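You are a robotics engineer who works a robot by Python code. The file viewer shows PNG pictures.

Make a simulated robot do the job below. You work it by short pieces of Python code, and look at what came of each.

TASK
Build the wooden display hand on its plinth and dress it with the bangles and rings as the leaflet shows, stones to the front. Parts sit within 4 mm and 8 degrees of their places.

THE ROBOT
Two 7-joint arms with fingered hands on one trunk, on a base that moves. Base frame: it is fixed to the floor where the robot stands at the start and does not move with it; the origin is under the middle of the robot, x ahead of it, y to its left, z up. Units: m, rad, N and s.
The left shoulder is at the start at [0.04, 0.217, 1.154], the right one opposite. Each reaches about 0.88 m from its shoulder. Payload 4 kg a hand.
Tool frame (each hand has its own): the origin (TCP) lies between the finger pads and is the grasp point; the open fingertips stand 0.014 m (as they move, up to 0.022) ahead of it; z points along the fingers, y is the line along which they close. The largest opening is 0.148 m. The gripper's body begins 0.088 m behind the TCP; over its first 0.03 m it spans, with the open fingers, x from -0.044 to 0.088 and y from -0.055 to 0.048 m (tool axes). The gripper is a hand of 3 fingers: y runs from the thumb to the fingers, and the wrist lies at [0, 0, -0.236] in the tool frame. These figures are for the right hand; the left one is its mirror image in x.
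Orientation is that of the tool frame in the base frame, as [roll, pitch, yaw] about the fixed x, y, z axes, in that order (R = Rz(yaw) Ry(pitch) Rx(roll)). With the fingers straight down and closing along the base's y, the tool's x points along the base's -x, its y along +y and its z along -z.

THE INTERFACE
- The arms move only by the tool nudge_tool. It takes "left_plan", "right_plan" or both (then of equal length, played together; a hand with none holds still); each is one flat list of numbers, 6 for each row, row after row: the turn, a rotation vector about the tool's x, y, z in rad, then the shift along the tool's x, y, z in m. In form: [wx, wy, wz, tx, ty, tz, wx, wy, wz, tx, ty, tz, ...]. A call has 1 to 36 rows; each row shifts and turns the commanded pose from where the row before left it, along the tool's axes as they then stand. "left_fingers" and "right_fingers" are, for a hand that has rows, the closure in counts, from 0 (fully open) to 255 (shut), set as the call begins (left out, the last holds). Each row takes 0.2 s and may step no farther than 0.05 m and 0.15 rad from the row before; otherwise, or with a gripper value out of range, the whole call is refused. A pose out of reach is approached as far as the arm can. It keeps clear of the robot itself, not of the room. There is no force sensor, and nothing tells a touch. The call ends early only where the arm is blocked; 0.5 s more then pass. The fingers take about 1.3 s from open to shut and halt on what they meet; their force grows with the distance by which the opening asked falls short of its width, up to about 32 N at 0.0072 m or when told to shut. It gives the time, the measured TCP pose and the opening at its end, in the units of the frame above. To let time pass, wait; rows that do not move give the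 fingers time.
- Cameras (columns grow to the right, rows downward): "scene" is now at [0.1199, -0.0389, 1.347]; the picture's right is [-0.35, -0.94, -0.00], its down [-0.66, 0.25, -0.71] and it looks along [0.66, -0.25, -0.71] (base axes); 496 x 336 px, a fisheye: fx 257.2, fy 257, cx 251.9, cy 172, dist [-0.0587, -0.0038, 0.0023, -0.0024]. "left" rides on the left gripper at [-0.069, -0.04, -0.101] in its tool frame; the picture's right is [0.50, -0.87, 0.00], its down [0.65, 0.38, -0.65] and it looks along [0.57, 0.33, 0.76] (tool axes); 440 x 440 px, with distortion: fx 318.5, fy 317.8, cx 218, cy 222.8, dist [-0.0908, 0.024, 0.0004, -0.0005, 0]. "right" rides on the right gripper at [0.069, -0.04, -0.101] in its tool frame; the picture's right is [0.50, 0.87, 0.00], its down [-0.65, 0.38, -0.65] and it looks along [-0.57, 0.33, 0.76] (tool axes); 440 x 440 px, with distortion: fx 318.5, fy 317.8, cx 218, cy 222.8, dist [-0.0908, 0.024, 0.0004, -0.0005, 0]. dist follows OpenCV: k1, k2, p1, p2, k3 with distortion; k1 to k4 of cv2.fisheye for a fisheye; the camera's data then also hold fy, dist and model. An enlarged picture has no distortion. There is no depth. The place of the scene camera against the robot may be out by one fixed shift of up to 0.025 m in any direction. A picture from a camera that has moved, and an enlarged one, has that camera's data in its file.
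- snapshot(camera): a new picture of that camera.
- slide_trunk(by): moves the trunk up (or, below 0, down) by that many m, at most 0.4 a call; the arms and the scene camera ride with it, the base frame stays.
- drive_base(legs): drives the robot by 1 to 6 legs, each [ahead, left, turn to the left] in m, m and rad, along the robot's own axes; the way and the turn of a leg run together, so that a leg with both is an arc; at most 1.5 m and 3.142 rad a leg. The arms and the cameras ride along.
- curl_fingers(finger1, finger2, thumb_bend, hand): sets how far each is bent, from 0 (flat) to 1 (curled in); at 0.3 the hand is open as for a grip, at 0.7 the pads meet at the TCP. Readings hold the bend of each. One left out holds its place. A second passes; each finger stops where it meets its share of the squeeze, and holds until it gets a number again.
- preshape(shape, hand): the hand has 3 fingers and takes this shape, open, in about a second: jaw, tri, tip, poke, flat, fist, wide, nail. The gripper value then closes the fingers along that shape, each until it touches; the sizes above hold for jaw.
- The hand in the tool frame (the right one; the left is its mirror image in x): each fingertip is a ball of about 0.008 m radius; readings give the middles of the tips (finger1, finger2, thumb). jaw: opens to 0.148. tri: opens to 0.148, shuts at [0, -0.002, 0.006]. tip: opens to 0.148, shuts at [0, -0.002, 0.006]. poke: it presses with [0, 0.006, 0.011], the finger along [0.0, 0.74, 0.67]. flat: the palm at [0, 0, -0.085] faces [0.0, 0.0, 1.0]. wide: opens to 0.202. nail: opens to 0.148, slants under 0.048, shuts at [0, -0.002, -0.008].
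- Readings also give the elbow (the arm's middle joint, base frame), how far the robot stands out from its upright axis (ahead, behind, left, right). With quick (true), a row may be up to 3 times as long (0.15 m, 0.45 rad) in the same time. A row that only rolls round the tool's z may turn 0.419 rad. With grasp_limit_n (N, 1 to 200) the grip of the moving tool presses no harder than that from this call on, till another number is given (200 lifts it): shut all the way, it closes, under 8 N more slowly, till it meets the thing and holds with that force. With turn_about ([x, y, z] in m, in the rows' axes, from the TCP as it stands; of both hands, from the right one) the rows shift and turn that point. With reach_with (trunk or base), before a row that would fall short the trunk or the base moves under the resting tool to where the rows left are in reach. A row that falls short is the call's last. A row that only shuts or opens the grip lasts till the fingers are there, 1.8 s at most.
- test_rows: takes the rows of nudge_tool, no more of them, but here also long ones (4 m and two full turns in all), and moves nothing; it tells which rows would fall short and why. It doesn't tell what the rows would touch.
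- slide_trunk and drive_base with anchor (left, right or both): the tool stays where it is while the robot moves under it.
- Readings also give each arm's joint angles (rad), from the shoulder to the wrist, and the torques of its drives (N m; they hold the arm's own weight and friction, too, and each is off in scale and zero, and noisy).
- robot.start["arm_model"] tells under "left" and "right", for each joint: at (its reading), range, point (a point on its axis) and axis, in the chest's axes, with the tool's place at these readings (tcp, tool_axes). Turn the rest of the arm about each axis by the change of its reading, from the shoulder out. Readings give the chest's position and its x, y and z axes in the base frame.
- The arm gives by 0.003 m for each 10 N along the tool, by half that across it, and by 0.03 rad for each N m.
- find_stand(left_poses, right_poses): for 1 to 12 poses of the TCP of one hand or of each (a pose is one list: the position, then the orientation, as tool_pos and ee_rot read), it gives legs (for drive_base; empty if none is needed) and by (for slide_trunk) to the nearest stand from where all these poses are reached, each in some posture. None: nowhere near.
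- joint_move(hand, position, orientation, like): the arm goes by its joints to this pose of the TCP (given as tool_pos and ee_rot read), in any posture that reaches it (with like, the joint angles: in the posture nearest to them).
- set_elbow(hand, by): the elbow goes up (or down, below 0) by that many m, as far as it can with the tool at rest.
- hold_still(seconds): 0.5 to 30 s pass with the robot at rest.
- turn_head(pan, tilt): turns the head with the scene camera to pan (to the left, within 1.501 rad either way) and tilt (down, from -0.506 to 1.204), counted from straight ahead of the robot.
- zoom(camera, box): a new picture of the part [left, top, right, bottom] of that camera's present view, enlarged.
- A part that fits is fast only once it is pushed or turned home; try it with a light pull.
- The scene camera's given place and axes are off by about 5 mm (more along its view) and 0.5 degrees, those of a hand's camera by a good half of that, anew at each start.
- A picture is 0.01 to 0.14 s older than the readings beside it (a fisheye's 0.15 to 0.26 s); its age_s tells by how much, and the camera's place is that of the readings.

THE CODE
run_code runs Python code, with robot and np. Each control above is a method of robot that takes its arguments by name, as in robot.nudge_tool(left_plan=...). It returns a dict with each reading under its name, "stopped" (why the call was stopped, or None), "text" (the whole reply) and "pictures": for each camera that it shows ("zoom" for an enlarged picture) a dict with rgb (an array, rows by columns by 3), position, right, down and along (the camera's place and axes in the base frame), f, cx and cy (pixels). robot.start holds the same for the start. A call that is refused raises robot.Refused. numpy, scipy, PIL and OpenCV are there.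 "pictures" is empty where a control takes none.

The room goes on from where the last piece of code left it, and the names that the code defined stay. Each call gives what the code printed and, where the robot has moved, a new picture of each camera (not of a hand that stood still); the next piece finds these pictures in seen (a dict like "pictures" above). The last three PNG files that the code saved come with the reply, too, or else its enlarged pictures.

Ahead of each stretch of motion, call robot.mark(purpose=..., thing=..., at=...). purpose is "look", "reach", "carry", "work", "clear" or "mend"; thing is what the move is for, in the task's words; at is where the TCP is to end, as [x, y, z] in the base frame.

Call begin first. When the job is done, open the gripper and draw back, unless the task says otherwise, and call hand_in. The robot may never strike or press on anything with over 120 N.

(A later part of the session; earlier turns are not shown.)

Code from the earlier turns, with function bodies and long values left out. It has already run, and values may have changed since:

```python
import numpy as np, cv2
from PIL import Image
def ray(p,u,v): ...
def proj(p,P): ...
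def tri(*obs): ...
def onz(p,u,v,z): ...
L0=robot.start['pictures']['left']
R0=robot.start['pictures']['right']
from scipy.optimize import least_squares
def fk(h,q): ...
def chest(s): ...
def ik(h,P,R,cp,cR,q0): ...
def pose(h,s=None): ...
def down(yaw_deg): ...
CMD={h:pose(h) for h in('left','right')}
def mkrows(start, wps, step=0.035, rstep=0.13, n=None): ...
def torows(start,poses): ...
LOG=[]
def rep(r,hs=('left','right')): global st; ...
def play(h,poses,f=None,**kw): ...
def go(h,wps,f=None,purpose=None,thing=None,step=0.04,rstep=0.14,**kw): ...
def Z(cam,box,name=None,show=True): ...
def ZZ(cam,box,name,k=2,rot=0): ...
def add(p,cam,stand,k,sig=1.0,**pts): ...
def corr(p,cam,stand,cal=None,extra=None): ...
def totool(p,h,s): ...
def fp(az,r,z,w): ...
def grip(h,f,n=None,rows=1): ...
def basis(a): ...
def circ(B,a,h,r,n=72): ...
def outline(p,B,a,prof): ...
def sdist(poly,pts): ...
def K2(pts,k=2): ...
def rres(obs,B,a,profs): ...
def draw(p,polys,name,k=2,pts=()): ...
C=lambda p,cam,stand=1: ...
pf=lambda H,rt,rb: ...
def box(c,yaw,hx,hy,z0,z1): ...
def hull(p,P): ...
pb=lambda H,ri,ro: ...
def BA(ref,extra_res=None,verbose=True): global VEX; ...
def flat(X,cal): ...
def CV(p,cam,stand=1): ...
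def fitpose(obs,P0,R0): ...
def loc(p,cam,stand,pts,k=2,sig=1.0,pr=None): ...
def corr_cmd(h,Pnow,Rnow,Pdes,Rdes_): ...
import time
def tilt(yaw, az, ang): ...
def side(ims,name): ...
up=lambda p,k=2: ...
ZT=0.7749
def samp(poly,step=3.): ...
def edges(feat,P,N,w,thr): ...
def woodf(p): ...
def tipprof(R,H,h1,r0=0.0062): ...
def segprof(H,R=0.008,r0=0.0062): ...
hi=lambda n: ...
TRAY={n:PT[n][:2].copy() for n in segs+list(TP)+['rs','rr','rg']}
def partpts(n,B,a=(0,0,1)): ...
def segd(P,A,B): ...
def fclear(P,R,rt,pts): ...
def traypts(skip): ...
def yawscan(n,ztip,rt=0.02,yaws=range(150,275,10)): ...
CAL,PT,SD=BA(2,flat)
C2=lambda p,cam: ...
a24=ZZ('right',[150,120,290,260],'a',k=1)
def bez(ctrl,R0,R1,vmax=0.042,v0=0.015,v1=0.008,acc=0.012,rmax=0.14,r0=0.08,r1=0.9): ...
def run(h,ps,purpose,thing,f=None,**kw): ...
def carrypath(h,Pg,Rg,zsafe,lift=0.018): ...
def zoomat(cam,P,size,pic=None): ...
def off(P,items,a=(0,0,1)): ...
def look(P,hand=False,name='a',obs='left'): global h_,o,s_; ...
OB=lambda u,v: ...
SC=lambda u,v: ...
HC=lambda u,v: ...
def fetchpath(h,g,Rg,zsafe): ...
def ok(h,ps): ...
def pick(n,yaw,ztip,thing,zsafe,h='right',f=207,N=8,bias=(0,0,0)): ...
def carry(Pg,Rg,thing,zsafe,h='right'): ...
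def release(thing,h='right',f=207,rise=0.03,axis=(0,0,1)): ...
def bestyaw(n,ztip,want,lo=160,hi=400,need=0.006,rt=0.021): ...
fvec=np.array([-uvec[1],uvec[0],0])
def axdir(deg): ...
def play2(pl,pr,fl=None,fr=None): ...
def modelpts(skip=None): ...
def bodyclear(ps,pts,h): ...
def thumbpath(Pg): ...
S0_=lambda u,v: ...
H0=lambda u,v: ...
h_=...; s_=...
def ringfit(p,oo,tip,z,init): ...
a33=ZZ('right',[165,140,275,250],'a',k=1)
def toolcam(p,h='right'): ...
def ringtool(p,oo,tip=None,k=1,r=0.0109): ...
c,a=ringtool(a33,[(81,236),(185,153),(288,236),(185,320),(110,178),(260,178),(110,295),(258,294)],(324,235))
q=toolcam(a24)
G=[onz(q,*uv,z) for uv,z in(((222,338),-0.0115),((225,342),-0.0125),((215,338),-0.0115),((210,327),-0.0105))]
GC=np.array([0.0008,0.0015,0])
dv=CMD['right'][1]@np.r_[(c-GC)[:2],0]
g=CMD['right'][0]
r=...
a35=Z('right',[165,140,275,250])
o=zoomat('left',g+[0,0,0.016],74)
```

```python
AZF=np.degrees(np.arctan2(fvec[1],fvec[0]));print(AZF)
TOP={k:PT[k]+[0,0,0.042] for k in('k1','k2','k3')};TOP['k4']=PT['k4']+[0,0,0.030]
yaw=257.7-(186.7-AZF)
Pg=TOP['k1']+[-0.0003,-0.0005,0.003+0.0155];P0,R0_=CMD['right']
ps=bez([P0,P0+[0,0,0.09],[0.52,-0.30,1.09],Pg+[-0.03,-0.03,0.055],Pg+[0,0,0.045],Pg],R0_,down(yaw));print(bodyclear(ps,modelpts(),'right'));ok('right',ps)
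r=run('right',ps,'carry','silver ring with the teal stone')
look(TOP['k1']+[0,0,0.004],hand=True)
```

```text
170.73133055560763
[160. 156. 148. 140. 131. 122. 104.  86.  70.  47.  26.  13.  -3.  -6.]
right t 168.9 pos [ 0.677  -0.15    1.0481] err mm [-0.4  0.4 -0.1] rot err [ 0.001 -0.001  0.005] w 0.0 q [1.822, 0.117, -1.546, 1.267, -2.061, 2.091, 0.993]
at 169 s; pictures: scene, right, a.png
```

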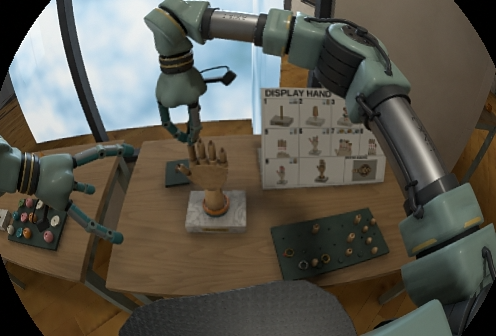

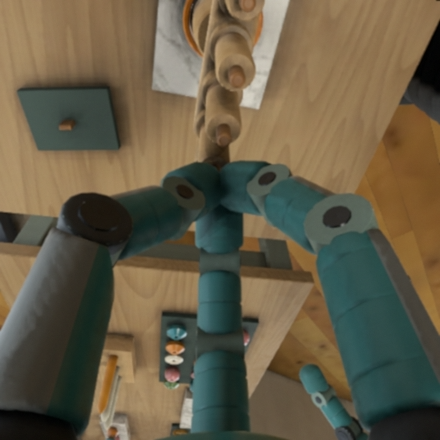

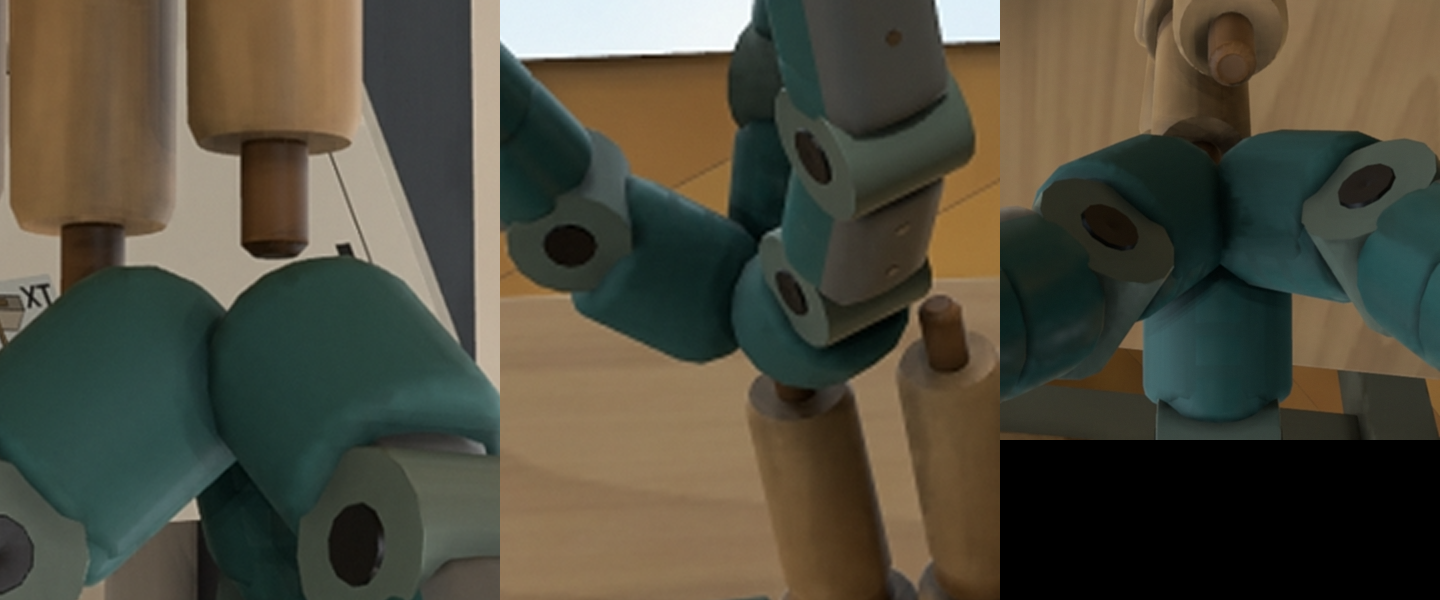

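```python
a36=ZZ('scene',[268,215,345,292],'a');b36=ZZ('left',[0,20,110,130],'b',k=1)
```

```text
at 169 s; pictures: a.png, b.png
```

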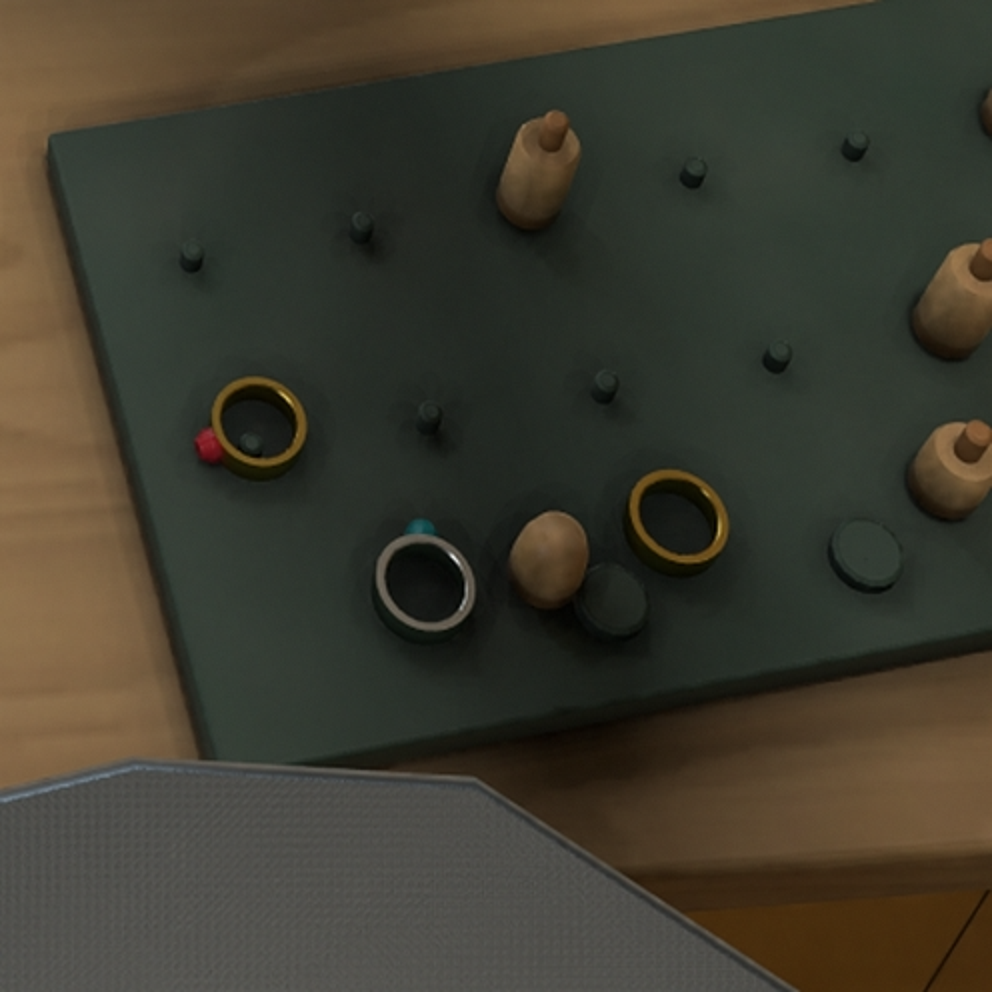

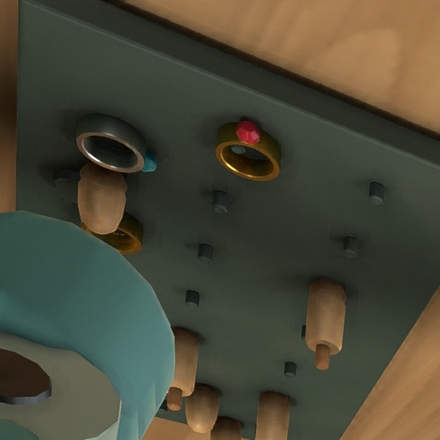

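```python
P0=CMD['right'][0]
r=go('right',[(P0+[-0.005,-0.005,0.025],None,0.025)],purpose='mend',thing='silver ring with the teal stone')
r=robot.preshape(shape='nail',hand='right');print(r['right_fingertips'],r['right_bend'])
r=grip('right',200,5);print(r['right_bend'],r['right_width'])
o=zoomat('left',CMD['right'][0]+[0,0,0.003],110);Image.fromarray(up(o)).save('a.png')
```

```text
right t 169.7 pos [ 0.6712 -0.1566  1.073 ] err mm [-1.2 -1.2 -0.2] rot err [-0.    -0.003  0.005] w 0.0 q [1.871, 0.127, -1.545, 1.267, -2.037, 2.126, 0.969]
[[0.0646, 0.0382, 0.0085], [-0.0669, 0.0389, 0.0068], [0.0, -0.078, 0.0082]] [0.33, 0.32, 0.32]
right t 173.5 pos [ 0.6713 -0.1565  1.073 ] err mm [-1.1 -1.1 -0.2] rot err [-0.002  0.     0.003] w 0.0318 q [1.873, 0.127, -1.545, 1.267, -2.037, 2.126, 0.969]
tips [[0.0217, 0.0119, -0.0079], [-0.0199, 0.0113, -0.0083], [-0.0001, -0.0241, -0.008]]
[0.66, 0.66, 0.55] 0.0318
at 174 s; pictures: scene, right, a.png
```

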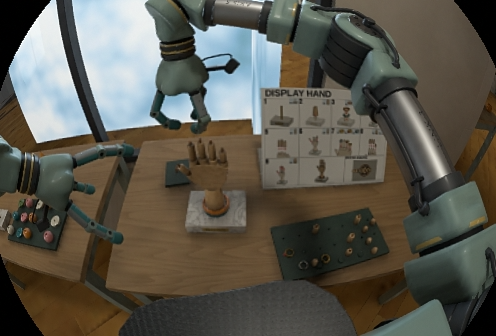

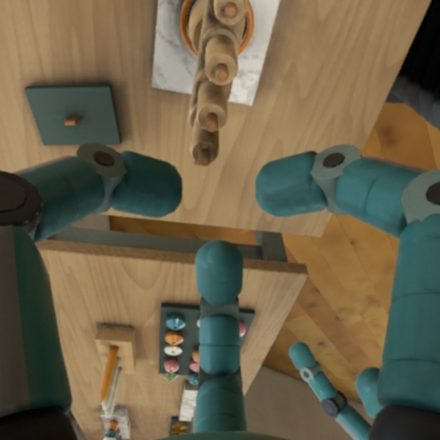

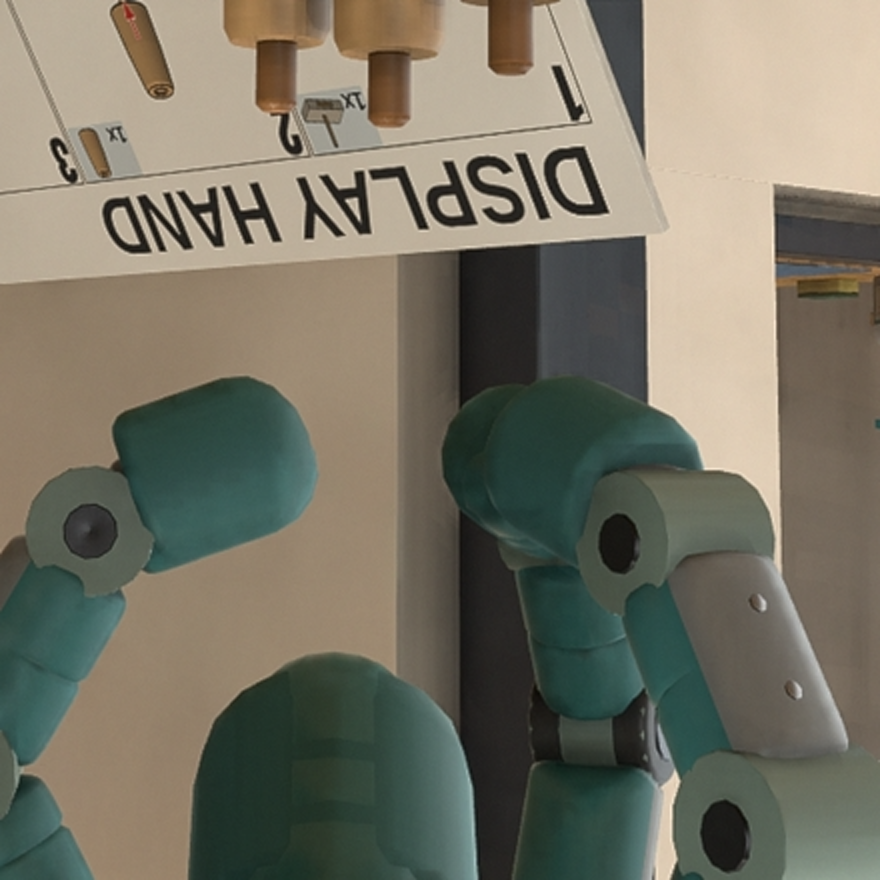

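```python
c,a=ringfit(C2(a36,'scene'),[(375,580),(422,535),(476,588),(428,632),(388,548),(460,549),(390,617),(463,620)],None,ZT,[0.465,-0.368]);TRAY['rs']=c
v=onz(C2(a36,'scene'),*K2((420,530)),ZT+0.0042)[:2]-c;AS=np.degrees(np.arctan2(v[1],v[0]));print(AS,TRAY['T1']-c)
A=np.r_[TRAY['rr'],ZT+0.016];ps=fetchpath('right',A,down(208.2),1.06)[:-3]+[(A+[0,0,0.014],down(208.2)),(A+[0,0,0.004],down(208.2)),(A,down(208.2))];ok('right',ps)
r=run('right',ps,'reach','gold ring with the red stone')
a37=ZZ('right',[165,130,275,240],'a',k=1)
```

```text
ring [ 0.4692 -0.3721  0.011 ] 0.81 stone None rel TCP [-0.2021 -0.2156]
-16.341301126451473 [-0.0058 -0.024 ]
right t 177.8 pos [ 0.5113 -0.3462  0.7908] err mm [-0.9  0.2 -0.1] rot err [ 0.001 -0.001  0.004] w 0.0317 q [1.164, 0.764, -1.546, 2.234, -2.564, 1.88, 1.993]
at 178 s; pictures: scene, right, a.png
```

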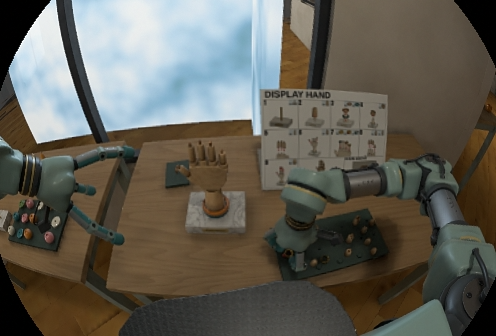

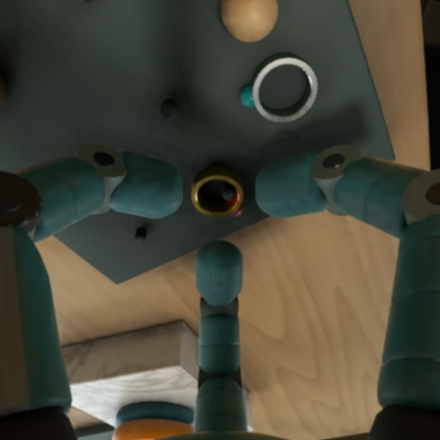

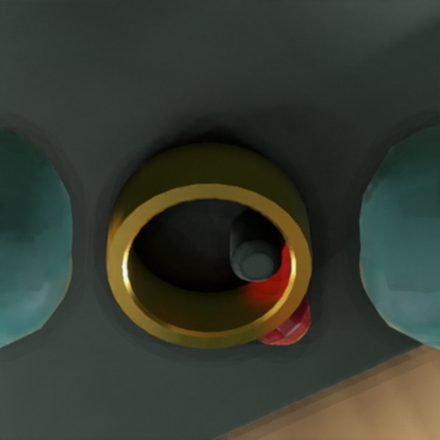

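```python
c,a=ringtool(a37,[(106,263),(210,184),(313,263),(210,348),(135,208),(284,208),(135,322),(283,321)])
dv=CMD['right'][1]@np.r_[(c-GC)[:2],0];print(dv)
g=np.r_[(CMD['right'][0]+dv)[:2],0.778]
r=go('right',[(g,None,0.0045)],purpose='reach',thing='gold ring with the red stone');print(r['right_fingertips'])
a38=Z('right',[165,150,275,260]);o=zoomat('left',g,74);side([a38['rgb'],o['rgb']],'a')
```

```text
ring top centre in tool [0.0005 1.3875 7.7455] 0.92 stone angle in tool None
[ 0.0008  0.0001 -0.    ]
right t 178.8 pos [ 0.5127 -0.3471  0.7778] err mm [-0.3 -0.8 -0.2] rot err [-0.    -0.001  0.004] w 0.0317 q [1.14, 0.763, -1.555, 2.217, -2.585, 1.859, 1.993]
[[0.0217, 0.0119, -0.0079], [-0.0199, 0.0113, -0.0083], [-0.0001, -0.0241, -0.008]]
at 179 s; pictures: scene, right, a.png
```

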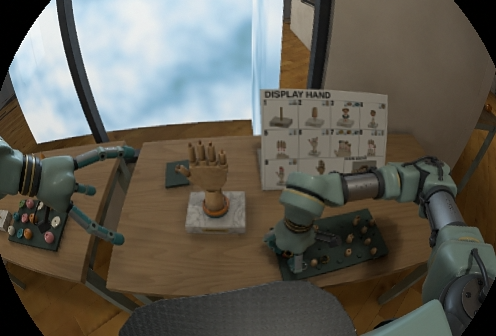

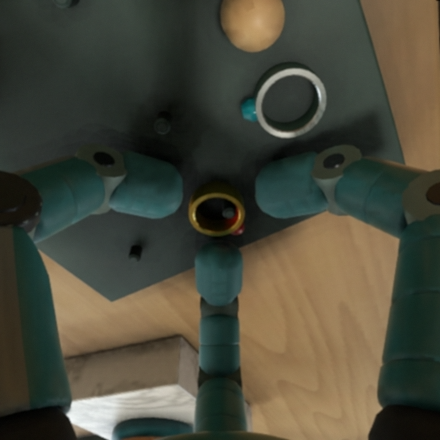

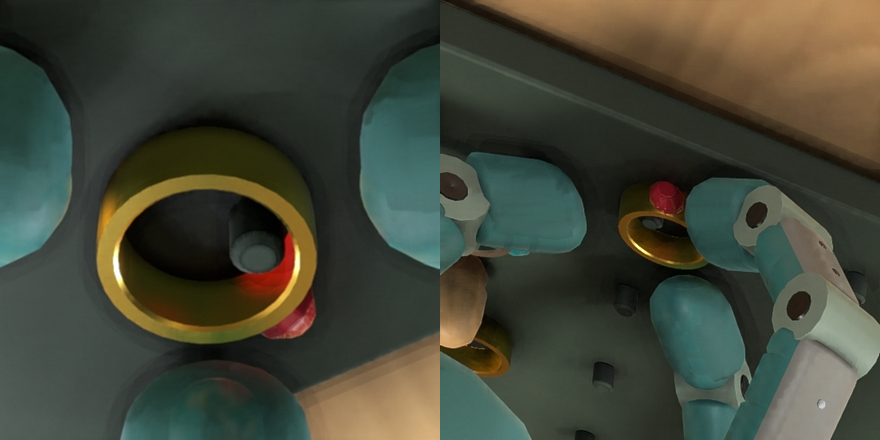

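```python
c0,_=ringtool(a38,[(96,257),(207,174),(317,257),(207,343),(128,200),(286,200),(128,316),(285,316)])
g=g+[-0.0006,0.0004,-0.004]
r=go('right',[(g,None,0.002)],purpose='reach',thing='gold ring with the red stone');print(r['right_fingertips'],r['right_joint torques'],LOG[-2][3]['right_joint torques'])
a39=Z('right',[165,150,275,260]);o=zoomat('left',g,74);side([a39['rgb'],o['rgb']],'a')
```

```text
ring top centre in tool [-0.5788  1.3815 -3.8893] 0.66 stone angle in tool None
right t 179.9 pos [ 0.5123 -0.347   0.7741] err mm [-0.1 -1.1  0.1] rot err [ 0.    -0.001  0.004] w 0.0318 q [1.129, 0.759, -1.559, 2.21, -2.592, 1.85, 1.993]
[[0.0206, 0.0122, -0.0075], [-0.0199, 0.0113, -0.0083], [-0.0001, -0.0241, -0.008]] [12.22, 3.39, 5.2, 3.27, -0.08, -0.11, 0.02] [12.32, 2.14, 5.28, 2.77, -0.02, -0.13, 0.08]
at 180 s; pictures: scene, right, a.png
```

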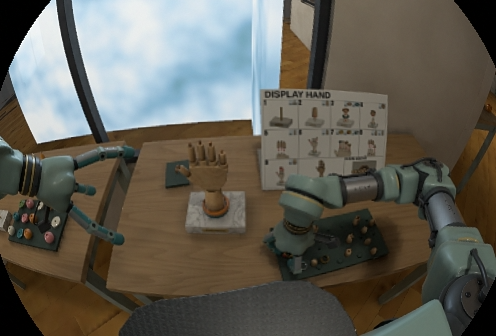

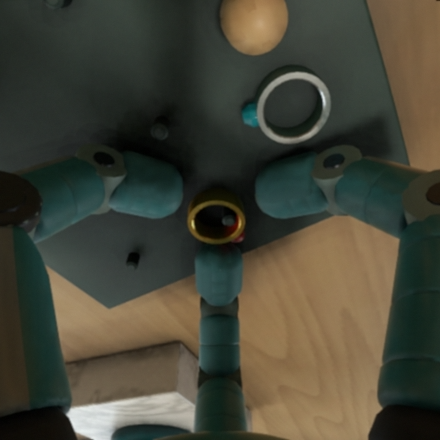

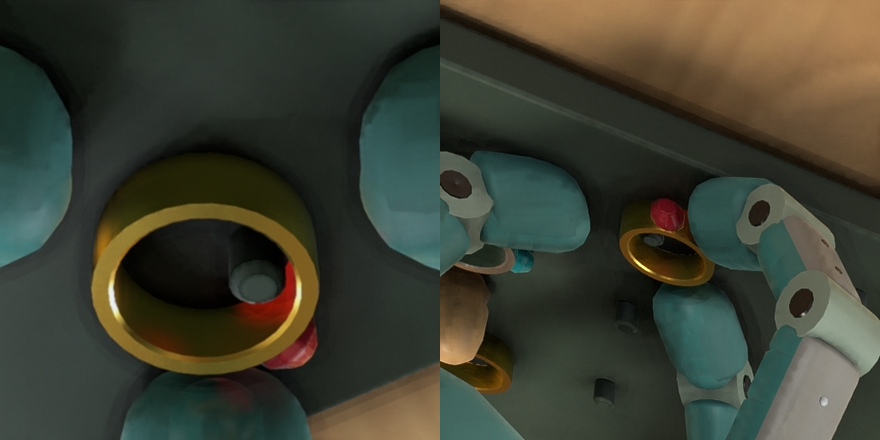

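```python
c0,_=ringtool(a39,[(91,290),(206,203),(320,290),(206,375),(124,229),(288,229),(124,349),(286,349)])
dv=CMD['right'][1]@np.r_[(c0-GC)[:2],0];print(dv)
g=g+np.r_[dv[:2]*0.7,-0.002]
r=go('right',[(g,None,0.002)],purpose='reach',thing='gold ring with the red stone');print(r['right_fingertips'],r['right_joint torques'])
a40=Z('right',[165,150,275,260]);o=zoomat('left',g,74);side([a40['rgb'],o['rgb']],'a')
```

```text
ring top centre in tool [ 0.1906  0.8131 -9.6622] 0.35 stone angle in tool None
[ 0.0009 -0.0005 -0.    ]
right t 180.4 pos [ 0.5126 -0.3469  0.7738] err mm [-0.4 -0.7  1.8] rot err [-0.    -0.001  0.003] w 0.0321 q [1.129, 0.759, -1.559, 2.206, -2.592, 1.85, 1.991]
[[0.0206, 0.0122, -0.0075], [-0.0199, 0.0113, -0.0083], [-0.0001, -0.0241, -0.008]] [12.0, 2.74, 4.88, 2.11, -0.17, -0.37, -0.07]
at 180 s; pictures: scene, a.png
```

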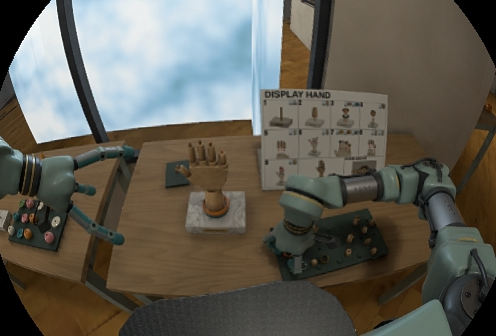

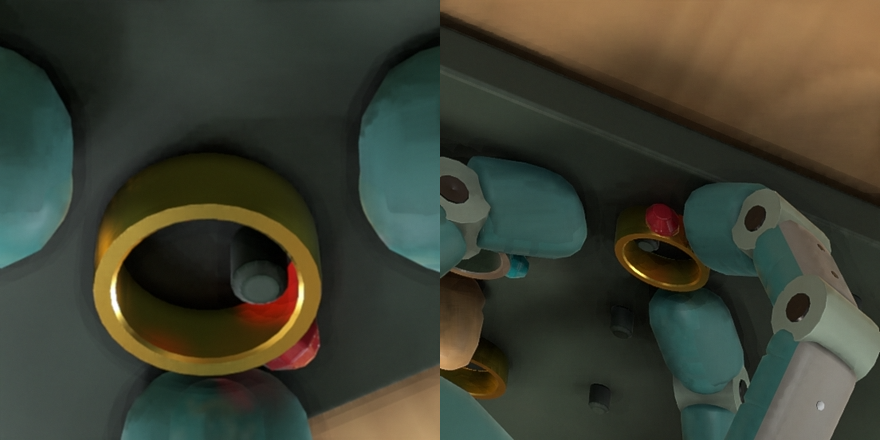

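```python
g=g+[0,0,0.0012]
r=go('right',[(g,None)],f=255,purpose='reach',thing='gold ring with the red stone',grasp_limit_n=5)
r=grip('right',255,5)
a41=Z('right',[165,150,275,260])
r=go('right',[(g+[0,0,0.008],None,0.004)],purpose='carry',thing='gold ring with the red stone');print(r['right_fingertips'])
a42=Z('right',[165,150,275,260]);time.sleep(3);a43=Z('right',[165,150,275,260]);o=zoomat('left',g,74);side([a41['rgb'],a42['rgb'],a43['rgb'],o['rgb']],'a')
```

```text
right t 181.3 pos [ 0.5124 -0.347   0.7746] err mm [-0.6 -0.8  1.4] rot err [-0.001 -0.004  0.003] w 0.0176 q [1.129, 0.761, -1.557, 2.21, -2.592, 1.85, 1.993]
right t 181.7 pos [ 0.5125 -0.3473  0.7737] err mm [-0.5 -1.1  0.5] rot err [-0.002 -0.002  0.003] w 0.0187 q [1.127, 0.761, -1.559, 2.208, -2.594, 1.85, 1.993]
tips [[0.0136, 0.0083, -0.0087], [-0.0138, 0.0082, -0.0092], [0.0, -0.0165, -0.0087]]
right t 182.7 pos [ 0.5119 -0.3474  0.7815] err mm [-1.1 -1.2  0.3] rot err [-0.002 -0.002  0.003] w 0.0182 q [1.143, 0.763, -1.552, 2.22, -2.581, 1.866, 1.991]
[[0.0136, 0.0083, -0.0087], [-0.0135, 0.0082, -0.0078], [0.0002, -0.0174, -0.0081]]
at 183 s; pictures: scene, right, a.png
```

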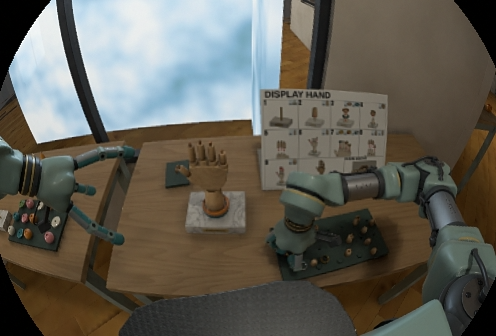

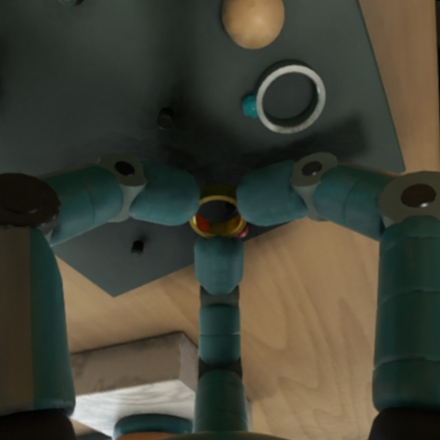

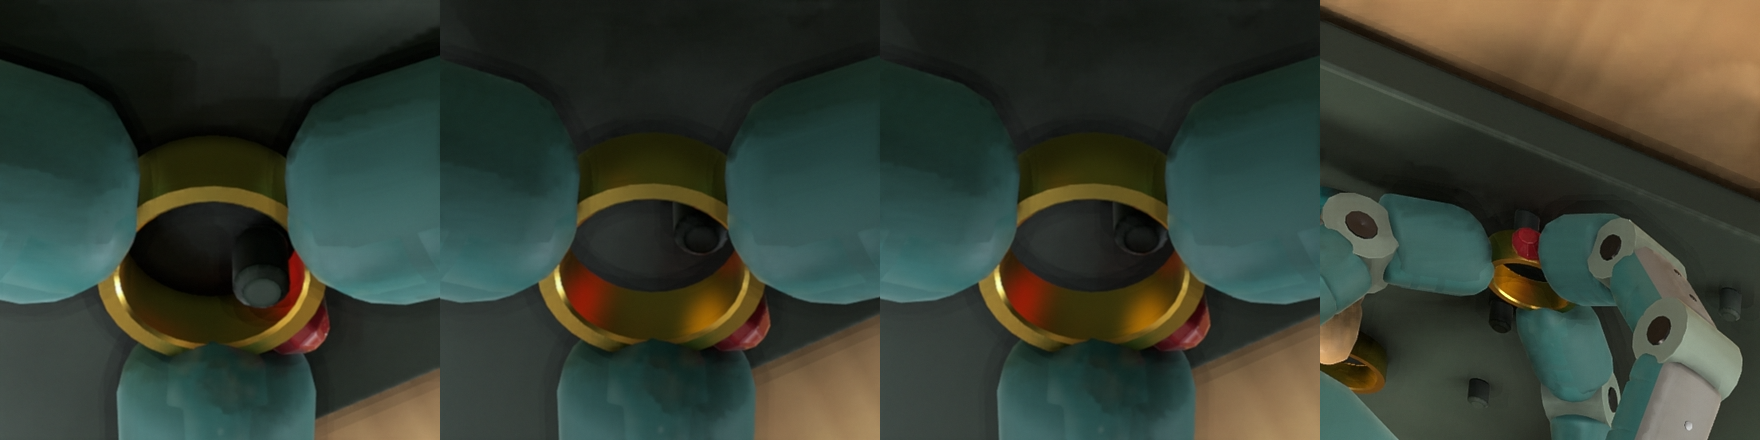

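```python
r=robot.hold_still(seconds=2.0);st=r;print(r['right_fingertips'],r['right_width'])
a44=Z('right',[165,150,275,260]);side([a42['rgb'],a44['rgb']],'a')
```

```text
[[0.0136, 0.0083, -0.0087], [-0.0135, 0.0082, -0.0078], [0.0002, -0.0174, -0.0081]] 0.0182
at 185 s; pictures: scene, a.png
```

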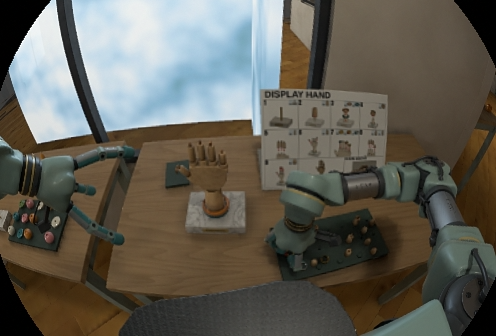

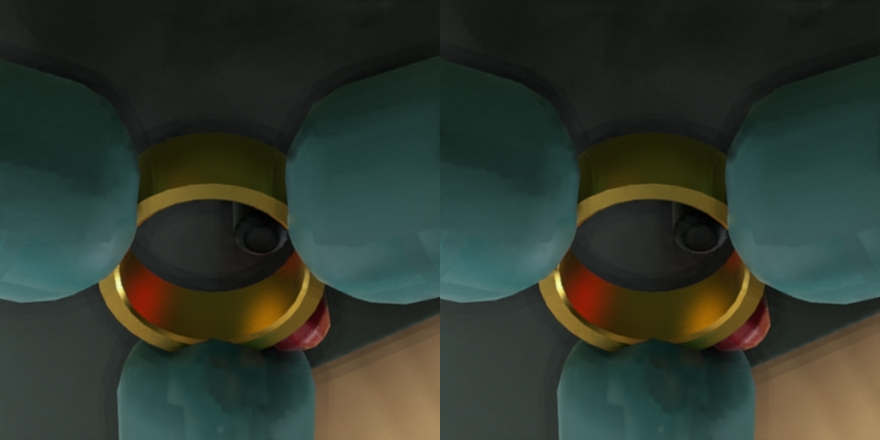

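```python
del TRAY['rr']
def ringcarry(Pg,yaw,thing):
    P0,R0_=CMD['right']
    ps=[(P0+[0,0,0.008],R0_)]+bez([P0+[0,0,0.008],P0+[0,0,0.09],[0.55,P0[1]*.6+Pg[1]*.4,1.07],Pg+[-0.03,-0.03,0.06],Pg+[0,0,0.05],Pg],R0_,down(yaw),vmax=0.034,v0=0.012,acc=0.008,v1=0.006);ok('right',ps)
    print(np.array([p for p,_ in ps])[-7:])
    return run('right',ps,'carry',thing)
r=ringcarry(TOP['k3']+[-0.0003,-0.0005,0.002],208.2+AZF-99.2,'gold ring with the red stone')
def lookr(P):
    global o,s_,h_
    o=zoomat('left',P,74);s_=zoomat('scene',P,50);h_=Z('right',[165,140,275,250]);side([up(o)[140:740,190:690],up(s_)[196:796,246:746],h_['rgb']],'a')
lookr(TOP['k3'])
```

```text
[[ 0.594  -0.2603  1.0382]
 [ 0.6137 -0.2429  1.0567]
 [ 0.6364 -0.2234  1.0683]
 [ 0.6576 -0.2054  1.0661]
 [ 0.6681 -0.1961  1.0514]
 [ 0.6703 -0.1941  1.0385]
 [ 0.6705 -0.1939  1.0329]]
right t 189.2 pos [ 0.6704 -0.1944  1.0335] err mm [-0.1 -0.5  0.6] rot err [-0.001 -0.003  0.004] w 0.0186 q [1.822, 0.248, -1.604, 1.435, -2.0, 1.997, 0.405]
at 189 s; pictures: scene, right, a.png
```

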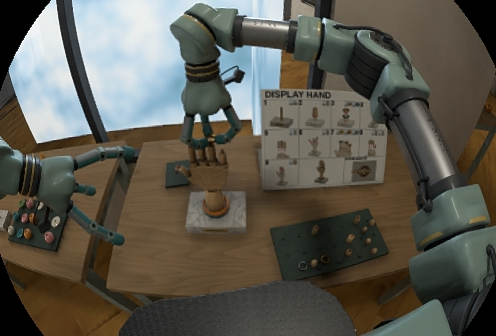

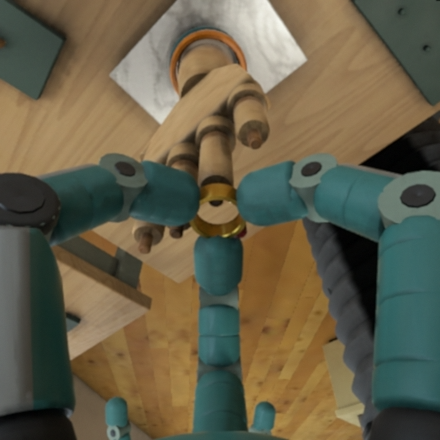

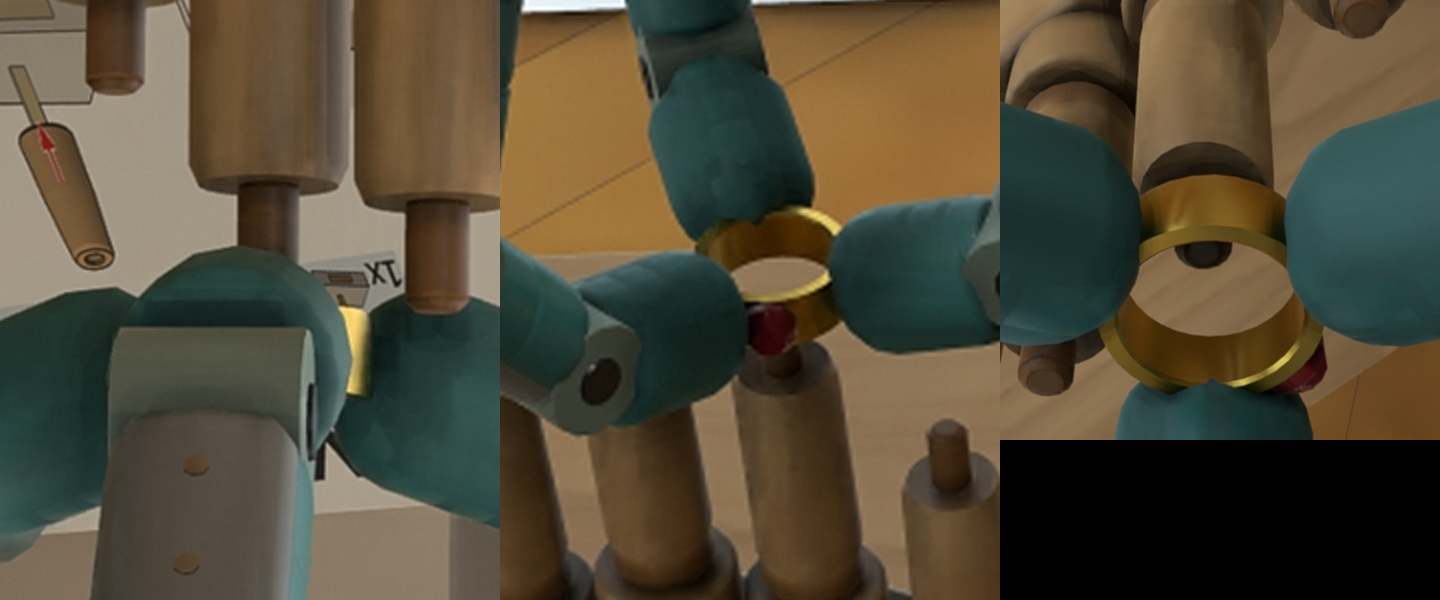

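```python
im1=cv2.resize(s_['rgb'][180:290,205:315],None,fx=6,fy=6,interpolation=cv2.INTER_CUBIC);im1=np.clip((im1/255.)**0.7*255,0,255).astype('uint8')
im2=cv2.resize(h_['rgb'][140:440,65:365],None,fx=2.2,fy=2.2,interpolation=cv2.INTER_CUBIC);im2=np.clip((im2/255.)**0.7*255,0,255).astype('uint8')
side([im1,im2],'a')
```

```text
at 189 s; pictures: a.png
```

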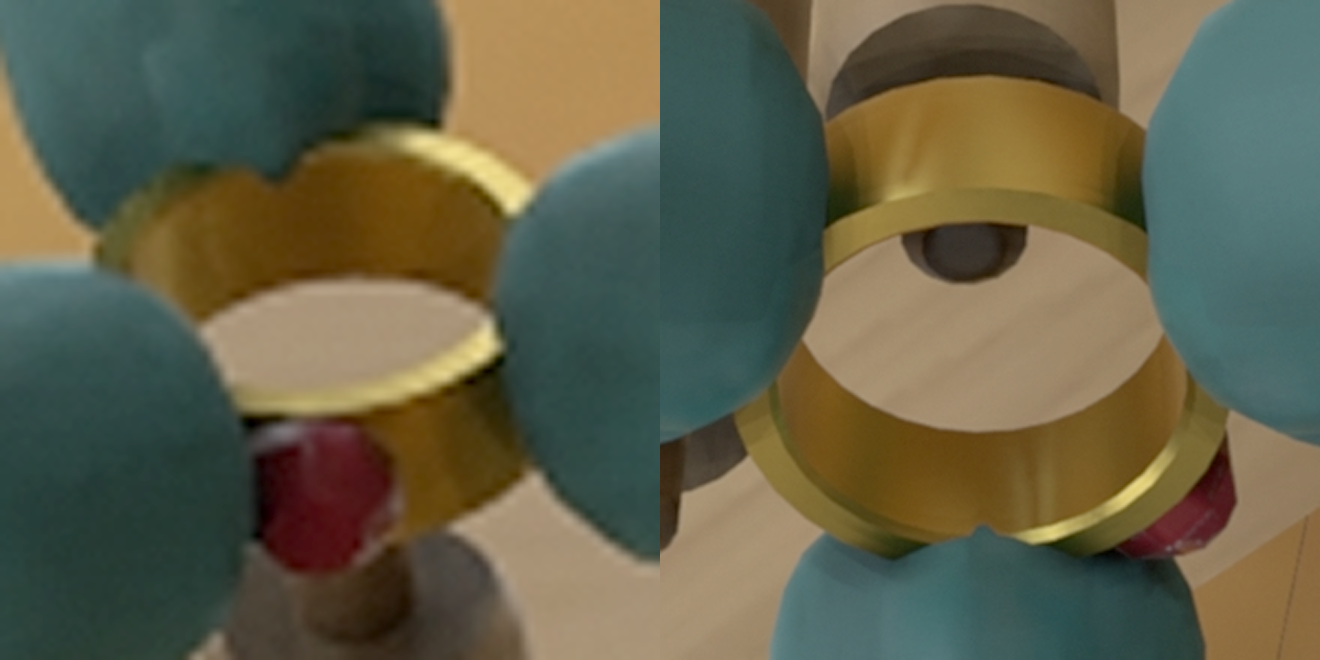

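```python
RG={'to':[(0.0084,0.011)],'ti':[(0.0084,0.0089)],'bo':[(0,0.011)],'bi':[(0,0.0089)]}
STP=[(0.0108,0.0038),(0.0123,0.0038),(0.0154,0.0019)]
def stoneres(p,B,a,ang,pts):
    d=np.array([np.cos(ang),np.sin(ang),0]);a=np.array(a)/np.linalg.norm(a);d-=a*(d@a)
    return sdist(outline(p,B+a*0.0042,d,STP),pts)
A_=lambda l:(np.array(l,float)+.5)/6-.5+[205,180];B_=lambda l:(np.array(l,float)-[660,0]+.5)/2.2-.5+[65,140]
ps_,ph_=C2(s_,'scene'),C2(h_,'right')
oS=[(ps_,'to',A_([(94,240),(130,190),(400,124),(480,150),(532,190),(480,370),(400,405),(300,417)])),(ps_,'ti',A_([(420,158),(500,214),(300,397),(400,375),(487,322)])),(ps_,'bi',A_([(250,295),(350,276),(450,291)])),(ps_,'bo',A_([(450,524),(525,472)]))]
oH=[(ph_,'to',B_([(990,187),(860,212),(1120,220),(735,415),(790,500),(880,556),(1228,415),(1190,495)])),(ph_,'ti',B_([(990,222),(850,255),(1130,262),(772,400),(1197,400),(1120,500)])),(ph_,'bo',B_([(990,75),(860,105),(1120,112)])),(ph_,'bi',B_([(985,432),(860,395),(1110,398)]))]
sS=A_([(402,490),(385,545),(320,574),(262,535),(380,435)]);sH=B_([(1237,490),(1230,520),(1195,548),(1150,558),(1228,445)])
for ob,p,sp in((oS,ps_,sS),(oH,ph_,sH)):
    s=least_squares(lambda x:np.r_[rres(ob,x[:3],[x[3],x[4],1],RG),stoneres(p,x[:3],[x[3],x[4],1],x[5],sp),(x[2]-1.033)/0.003],np.r_[TOP['k3']+[0,0,0.002],0,0,3.0],x_scale=[1e-3]*3+[.02]*3)
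    print(s.x[:3],'tilt deg',np.degrees(s.x[3:5]),'stone',np.degrees(s.x[5]),s.fun.std())
d=off(TOP['k3'],[(o,'left',OB(268.5,170),OB(252,350),1),(s_,'scene',SC(783,367),SC(771,254),1),(h_,'right',HC(1204,250),HC(1212,280),1)])
```

```text
[ 0.6777 -0.1943  1.0276] tilt deg [-2.3219 -1.234 ] stone 175.22988312855648 0.6859194964813078
[ 0.6681 -0.1958  1.0329] tilt deg [ 1.4899 -1.4198] stone 173.38634406996746 2.1589550044176775
offset mm [-0.88 -0.64  0.  ] res [-0.26 -0.03 -0.27  0.  ]
at 189 s; pictures: none, as the robot has not moved
```

```python
P1=CMD['right'][0]+[0.0011,0.0008,0];R1=down(208.2+AZF-99.2-2.5)
r=go('right',[(P1-[0,0,0.0035],R1,0.004),(P1-[0,0,0.0105],None,0.0035)],purpose='carry',thing='gold ring with the red stone')
lookr(TOP['k3']-[0,0,0.008])
```

```text
right t 190.4 pos [ 0.6725 -0.1943  1.0227] err mm [ 0.9 -1.2  0.3] rot err [-0.005 -0.002  0.003] w 0.0186 q [1.803, 0.248, -1.604, 1.44, -2.012, 1.986, 0.459]
at 190 s; pictures: scene, right, a.png
```

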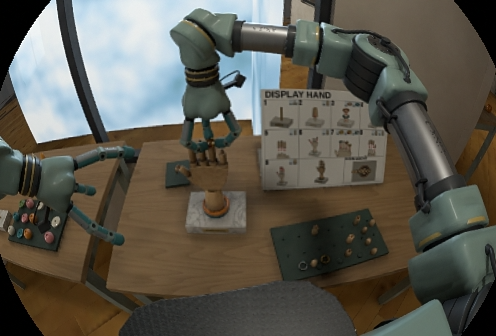

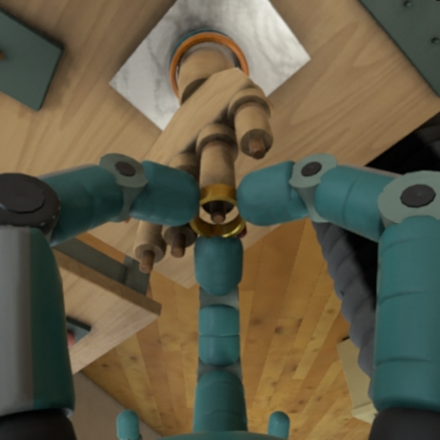

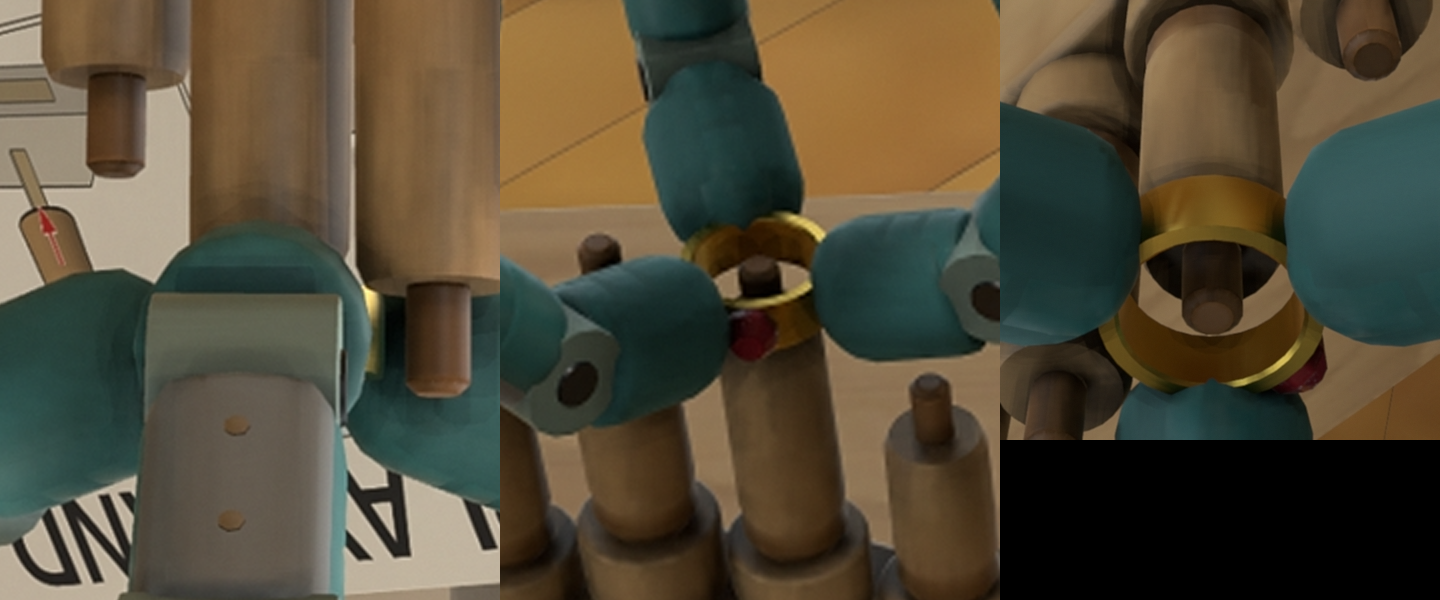

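```python
P1=CMD['right'][0]+[0.0001,-0.0002,0]
r=go('right',[(P1-[0,0,0.008],None,0.0027)],purpose='carry',thing='gold ring with the red stone');print(r['right_fingertips'])
lookr(TOP['k3']-[0,0,0.015])
```

```text
right t 191.3 pos [ 0.6698 -0.1942  1.0138] err mm [-1.9 -0.9 -0.6] rot err [-0.005 -0.002  0.003] w 0.0186 q [1.787, 0.251, -1.606, 1.452, -2.019, 1.974, 0.473]
[[0.0136, 0.0083, -0.0087], [-0.014, 0.0086, -0.0087], [-0.0002, -0.0165, -0.0089]]
at 191 s; pictures: scene, right, a.png
```

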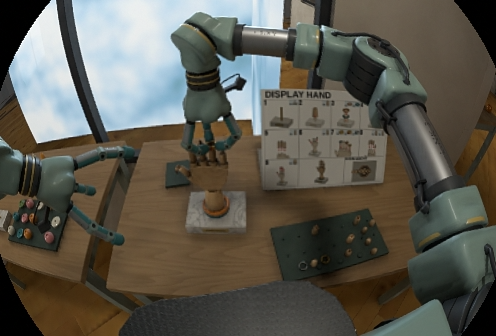

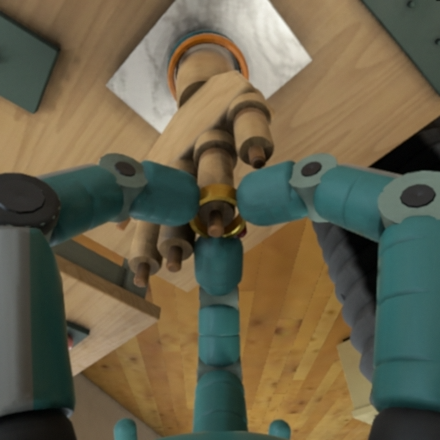

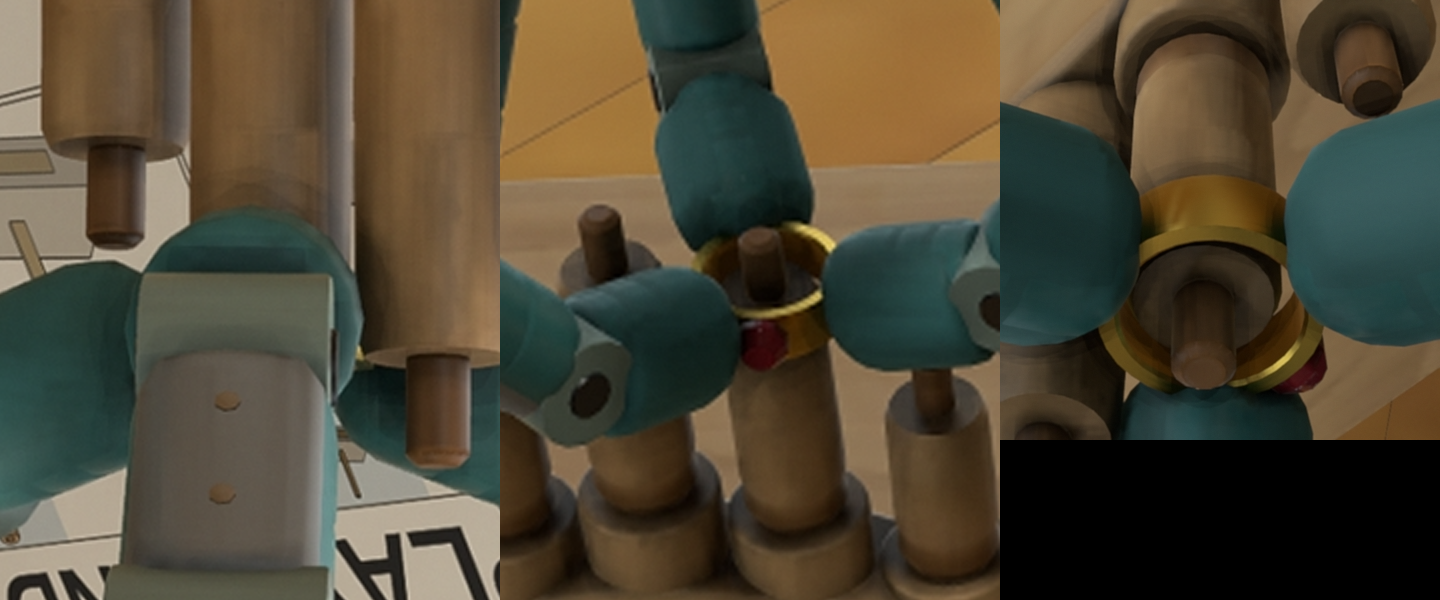

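```python
release('gold ring with the red stone',f=208,rise=0.035)
def lookk(k):
    global o,s_
    P=PT[k]-[0,0,0.005];o=zoomat('left',P,74);s_=zoomat('scene',P,50)
    im=cv2.resize(s_['rgb'][188:308,188:308],None,fx=5,fy=5,interpolation=cv2.INTER_CUBIC);side([up(o)[140:740,140:740],np.clip((im/255.)**0.8*255,0,255).astype('uint8')],'a')
lookk('k3')
```

```text
right t 192.4 pos [ 0.6698 -0.1942  1.0138] err mm [-1.9 -0.9 -0.6] rot err [-0.005 -0.002  0.003] w 0.0259 q [1.787, 0.251, -1.606, 1.452, -2.019, 1.974, 0.473]
tips [[0.0169, 0.0108, -0.0078], [-0.0175, 0.01, -0.0078], [0.0, -0.0209, -0.008]]
right t 193.6 pos [ 0.6704 -0.194   1.0492] err mm [-1.3 -0.7 -0.2] rot err [-0.005 -0.002  0.003] w 0.0265 q [1.855, 0.241, -1.604, 1.412, -1.984, 2.023, 0.422]
at 194 s; pictures: scene, right, a.png
```

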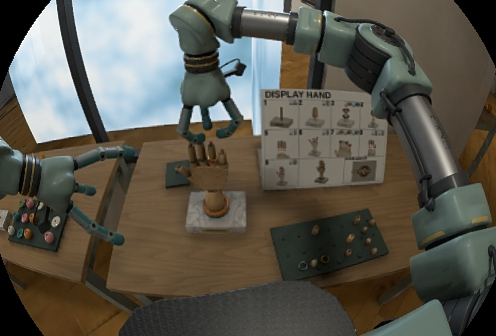

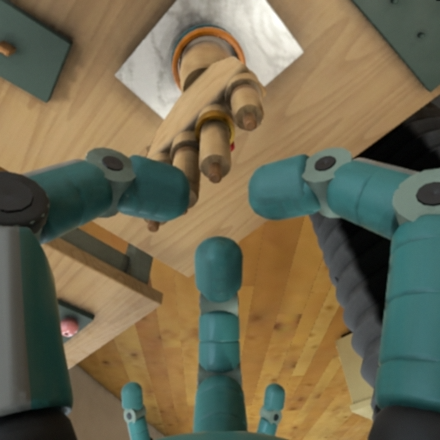

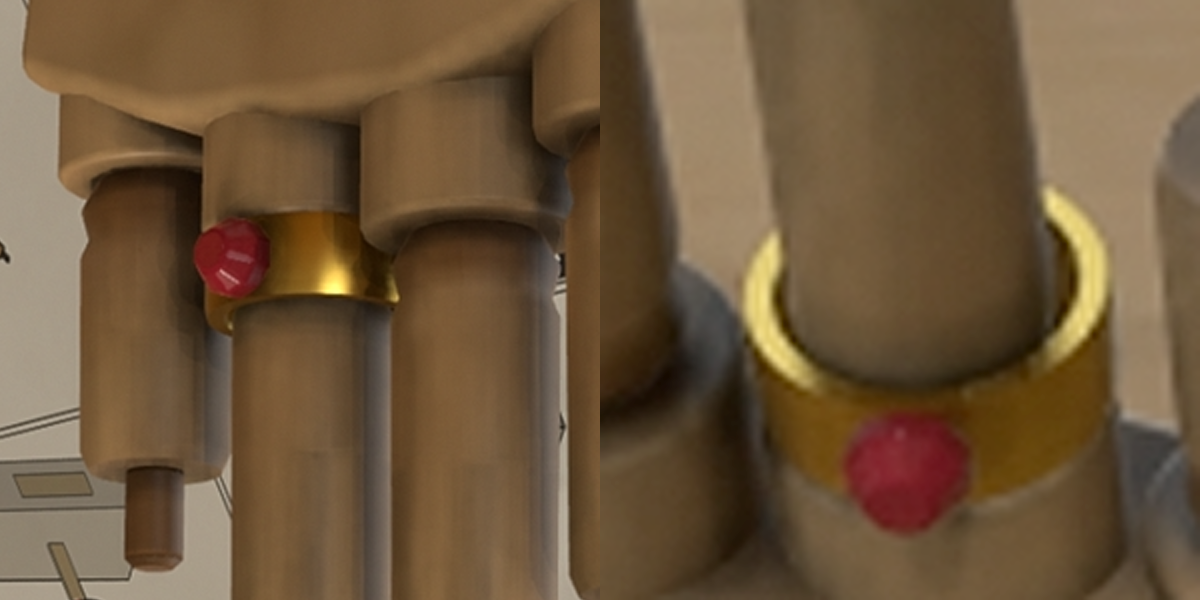

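```python
def ringhover(n,yaw,thing,purpose='reach'):
    A=np.r_[TRAY[n],ZT+0.013];ps=fetchpath('right',A,down(yaw),1.06)[:-3]+[(A+[0,0,0.014],down(yaw)),(A+[0,0,0.004],down(yaw)),(A,down(yaw))];ok('right',ps)
    return run('right',ps,purpose,thing,f=203)
r=ringhover('rg',214,'plain gold ring')
a45=ZZ('right',[165,130,275,240],'a',k=1)
```

```text
right t 198.0 pos [ 0.4739 -0.4324  0.7878] err mm [-0.   0.2 -0.1] rot err [ 0.001 -0.     0.005] w 0.0295 q [1.148, 1.058, -1.604, 2.37, -2.541, 1.737, 1.829]
at 198 s; pictures: scene, right, a.png
```

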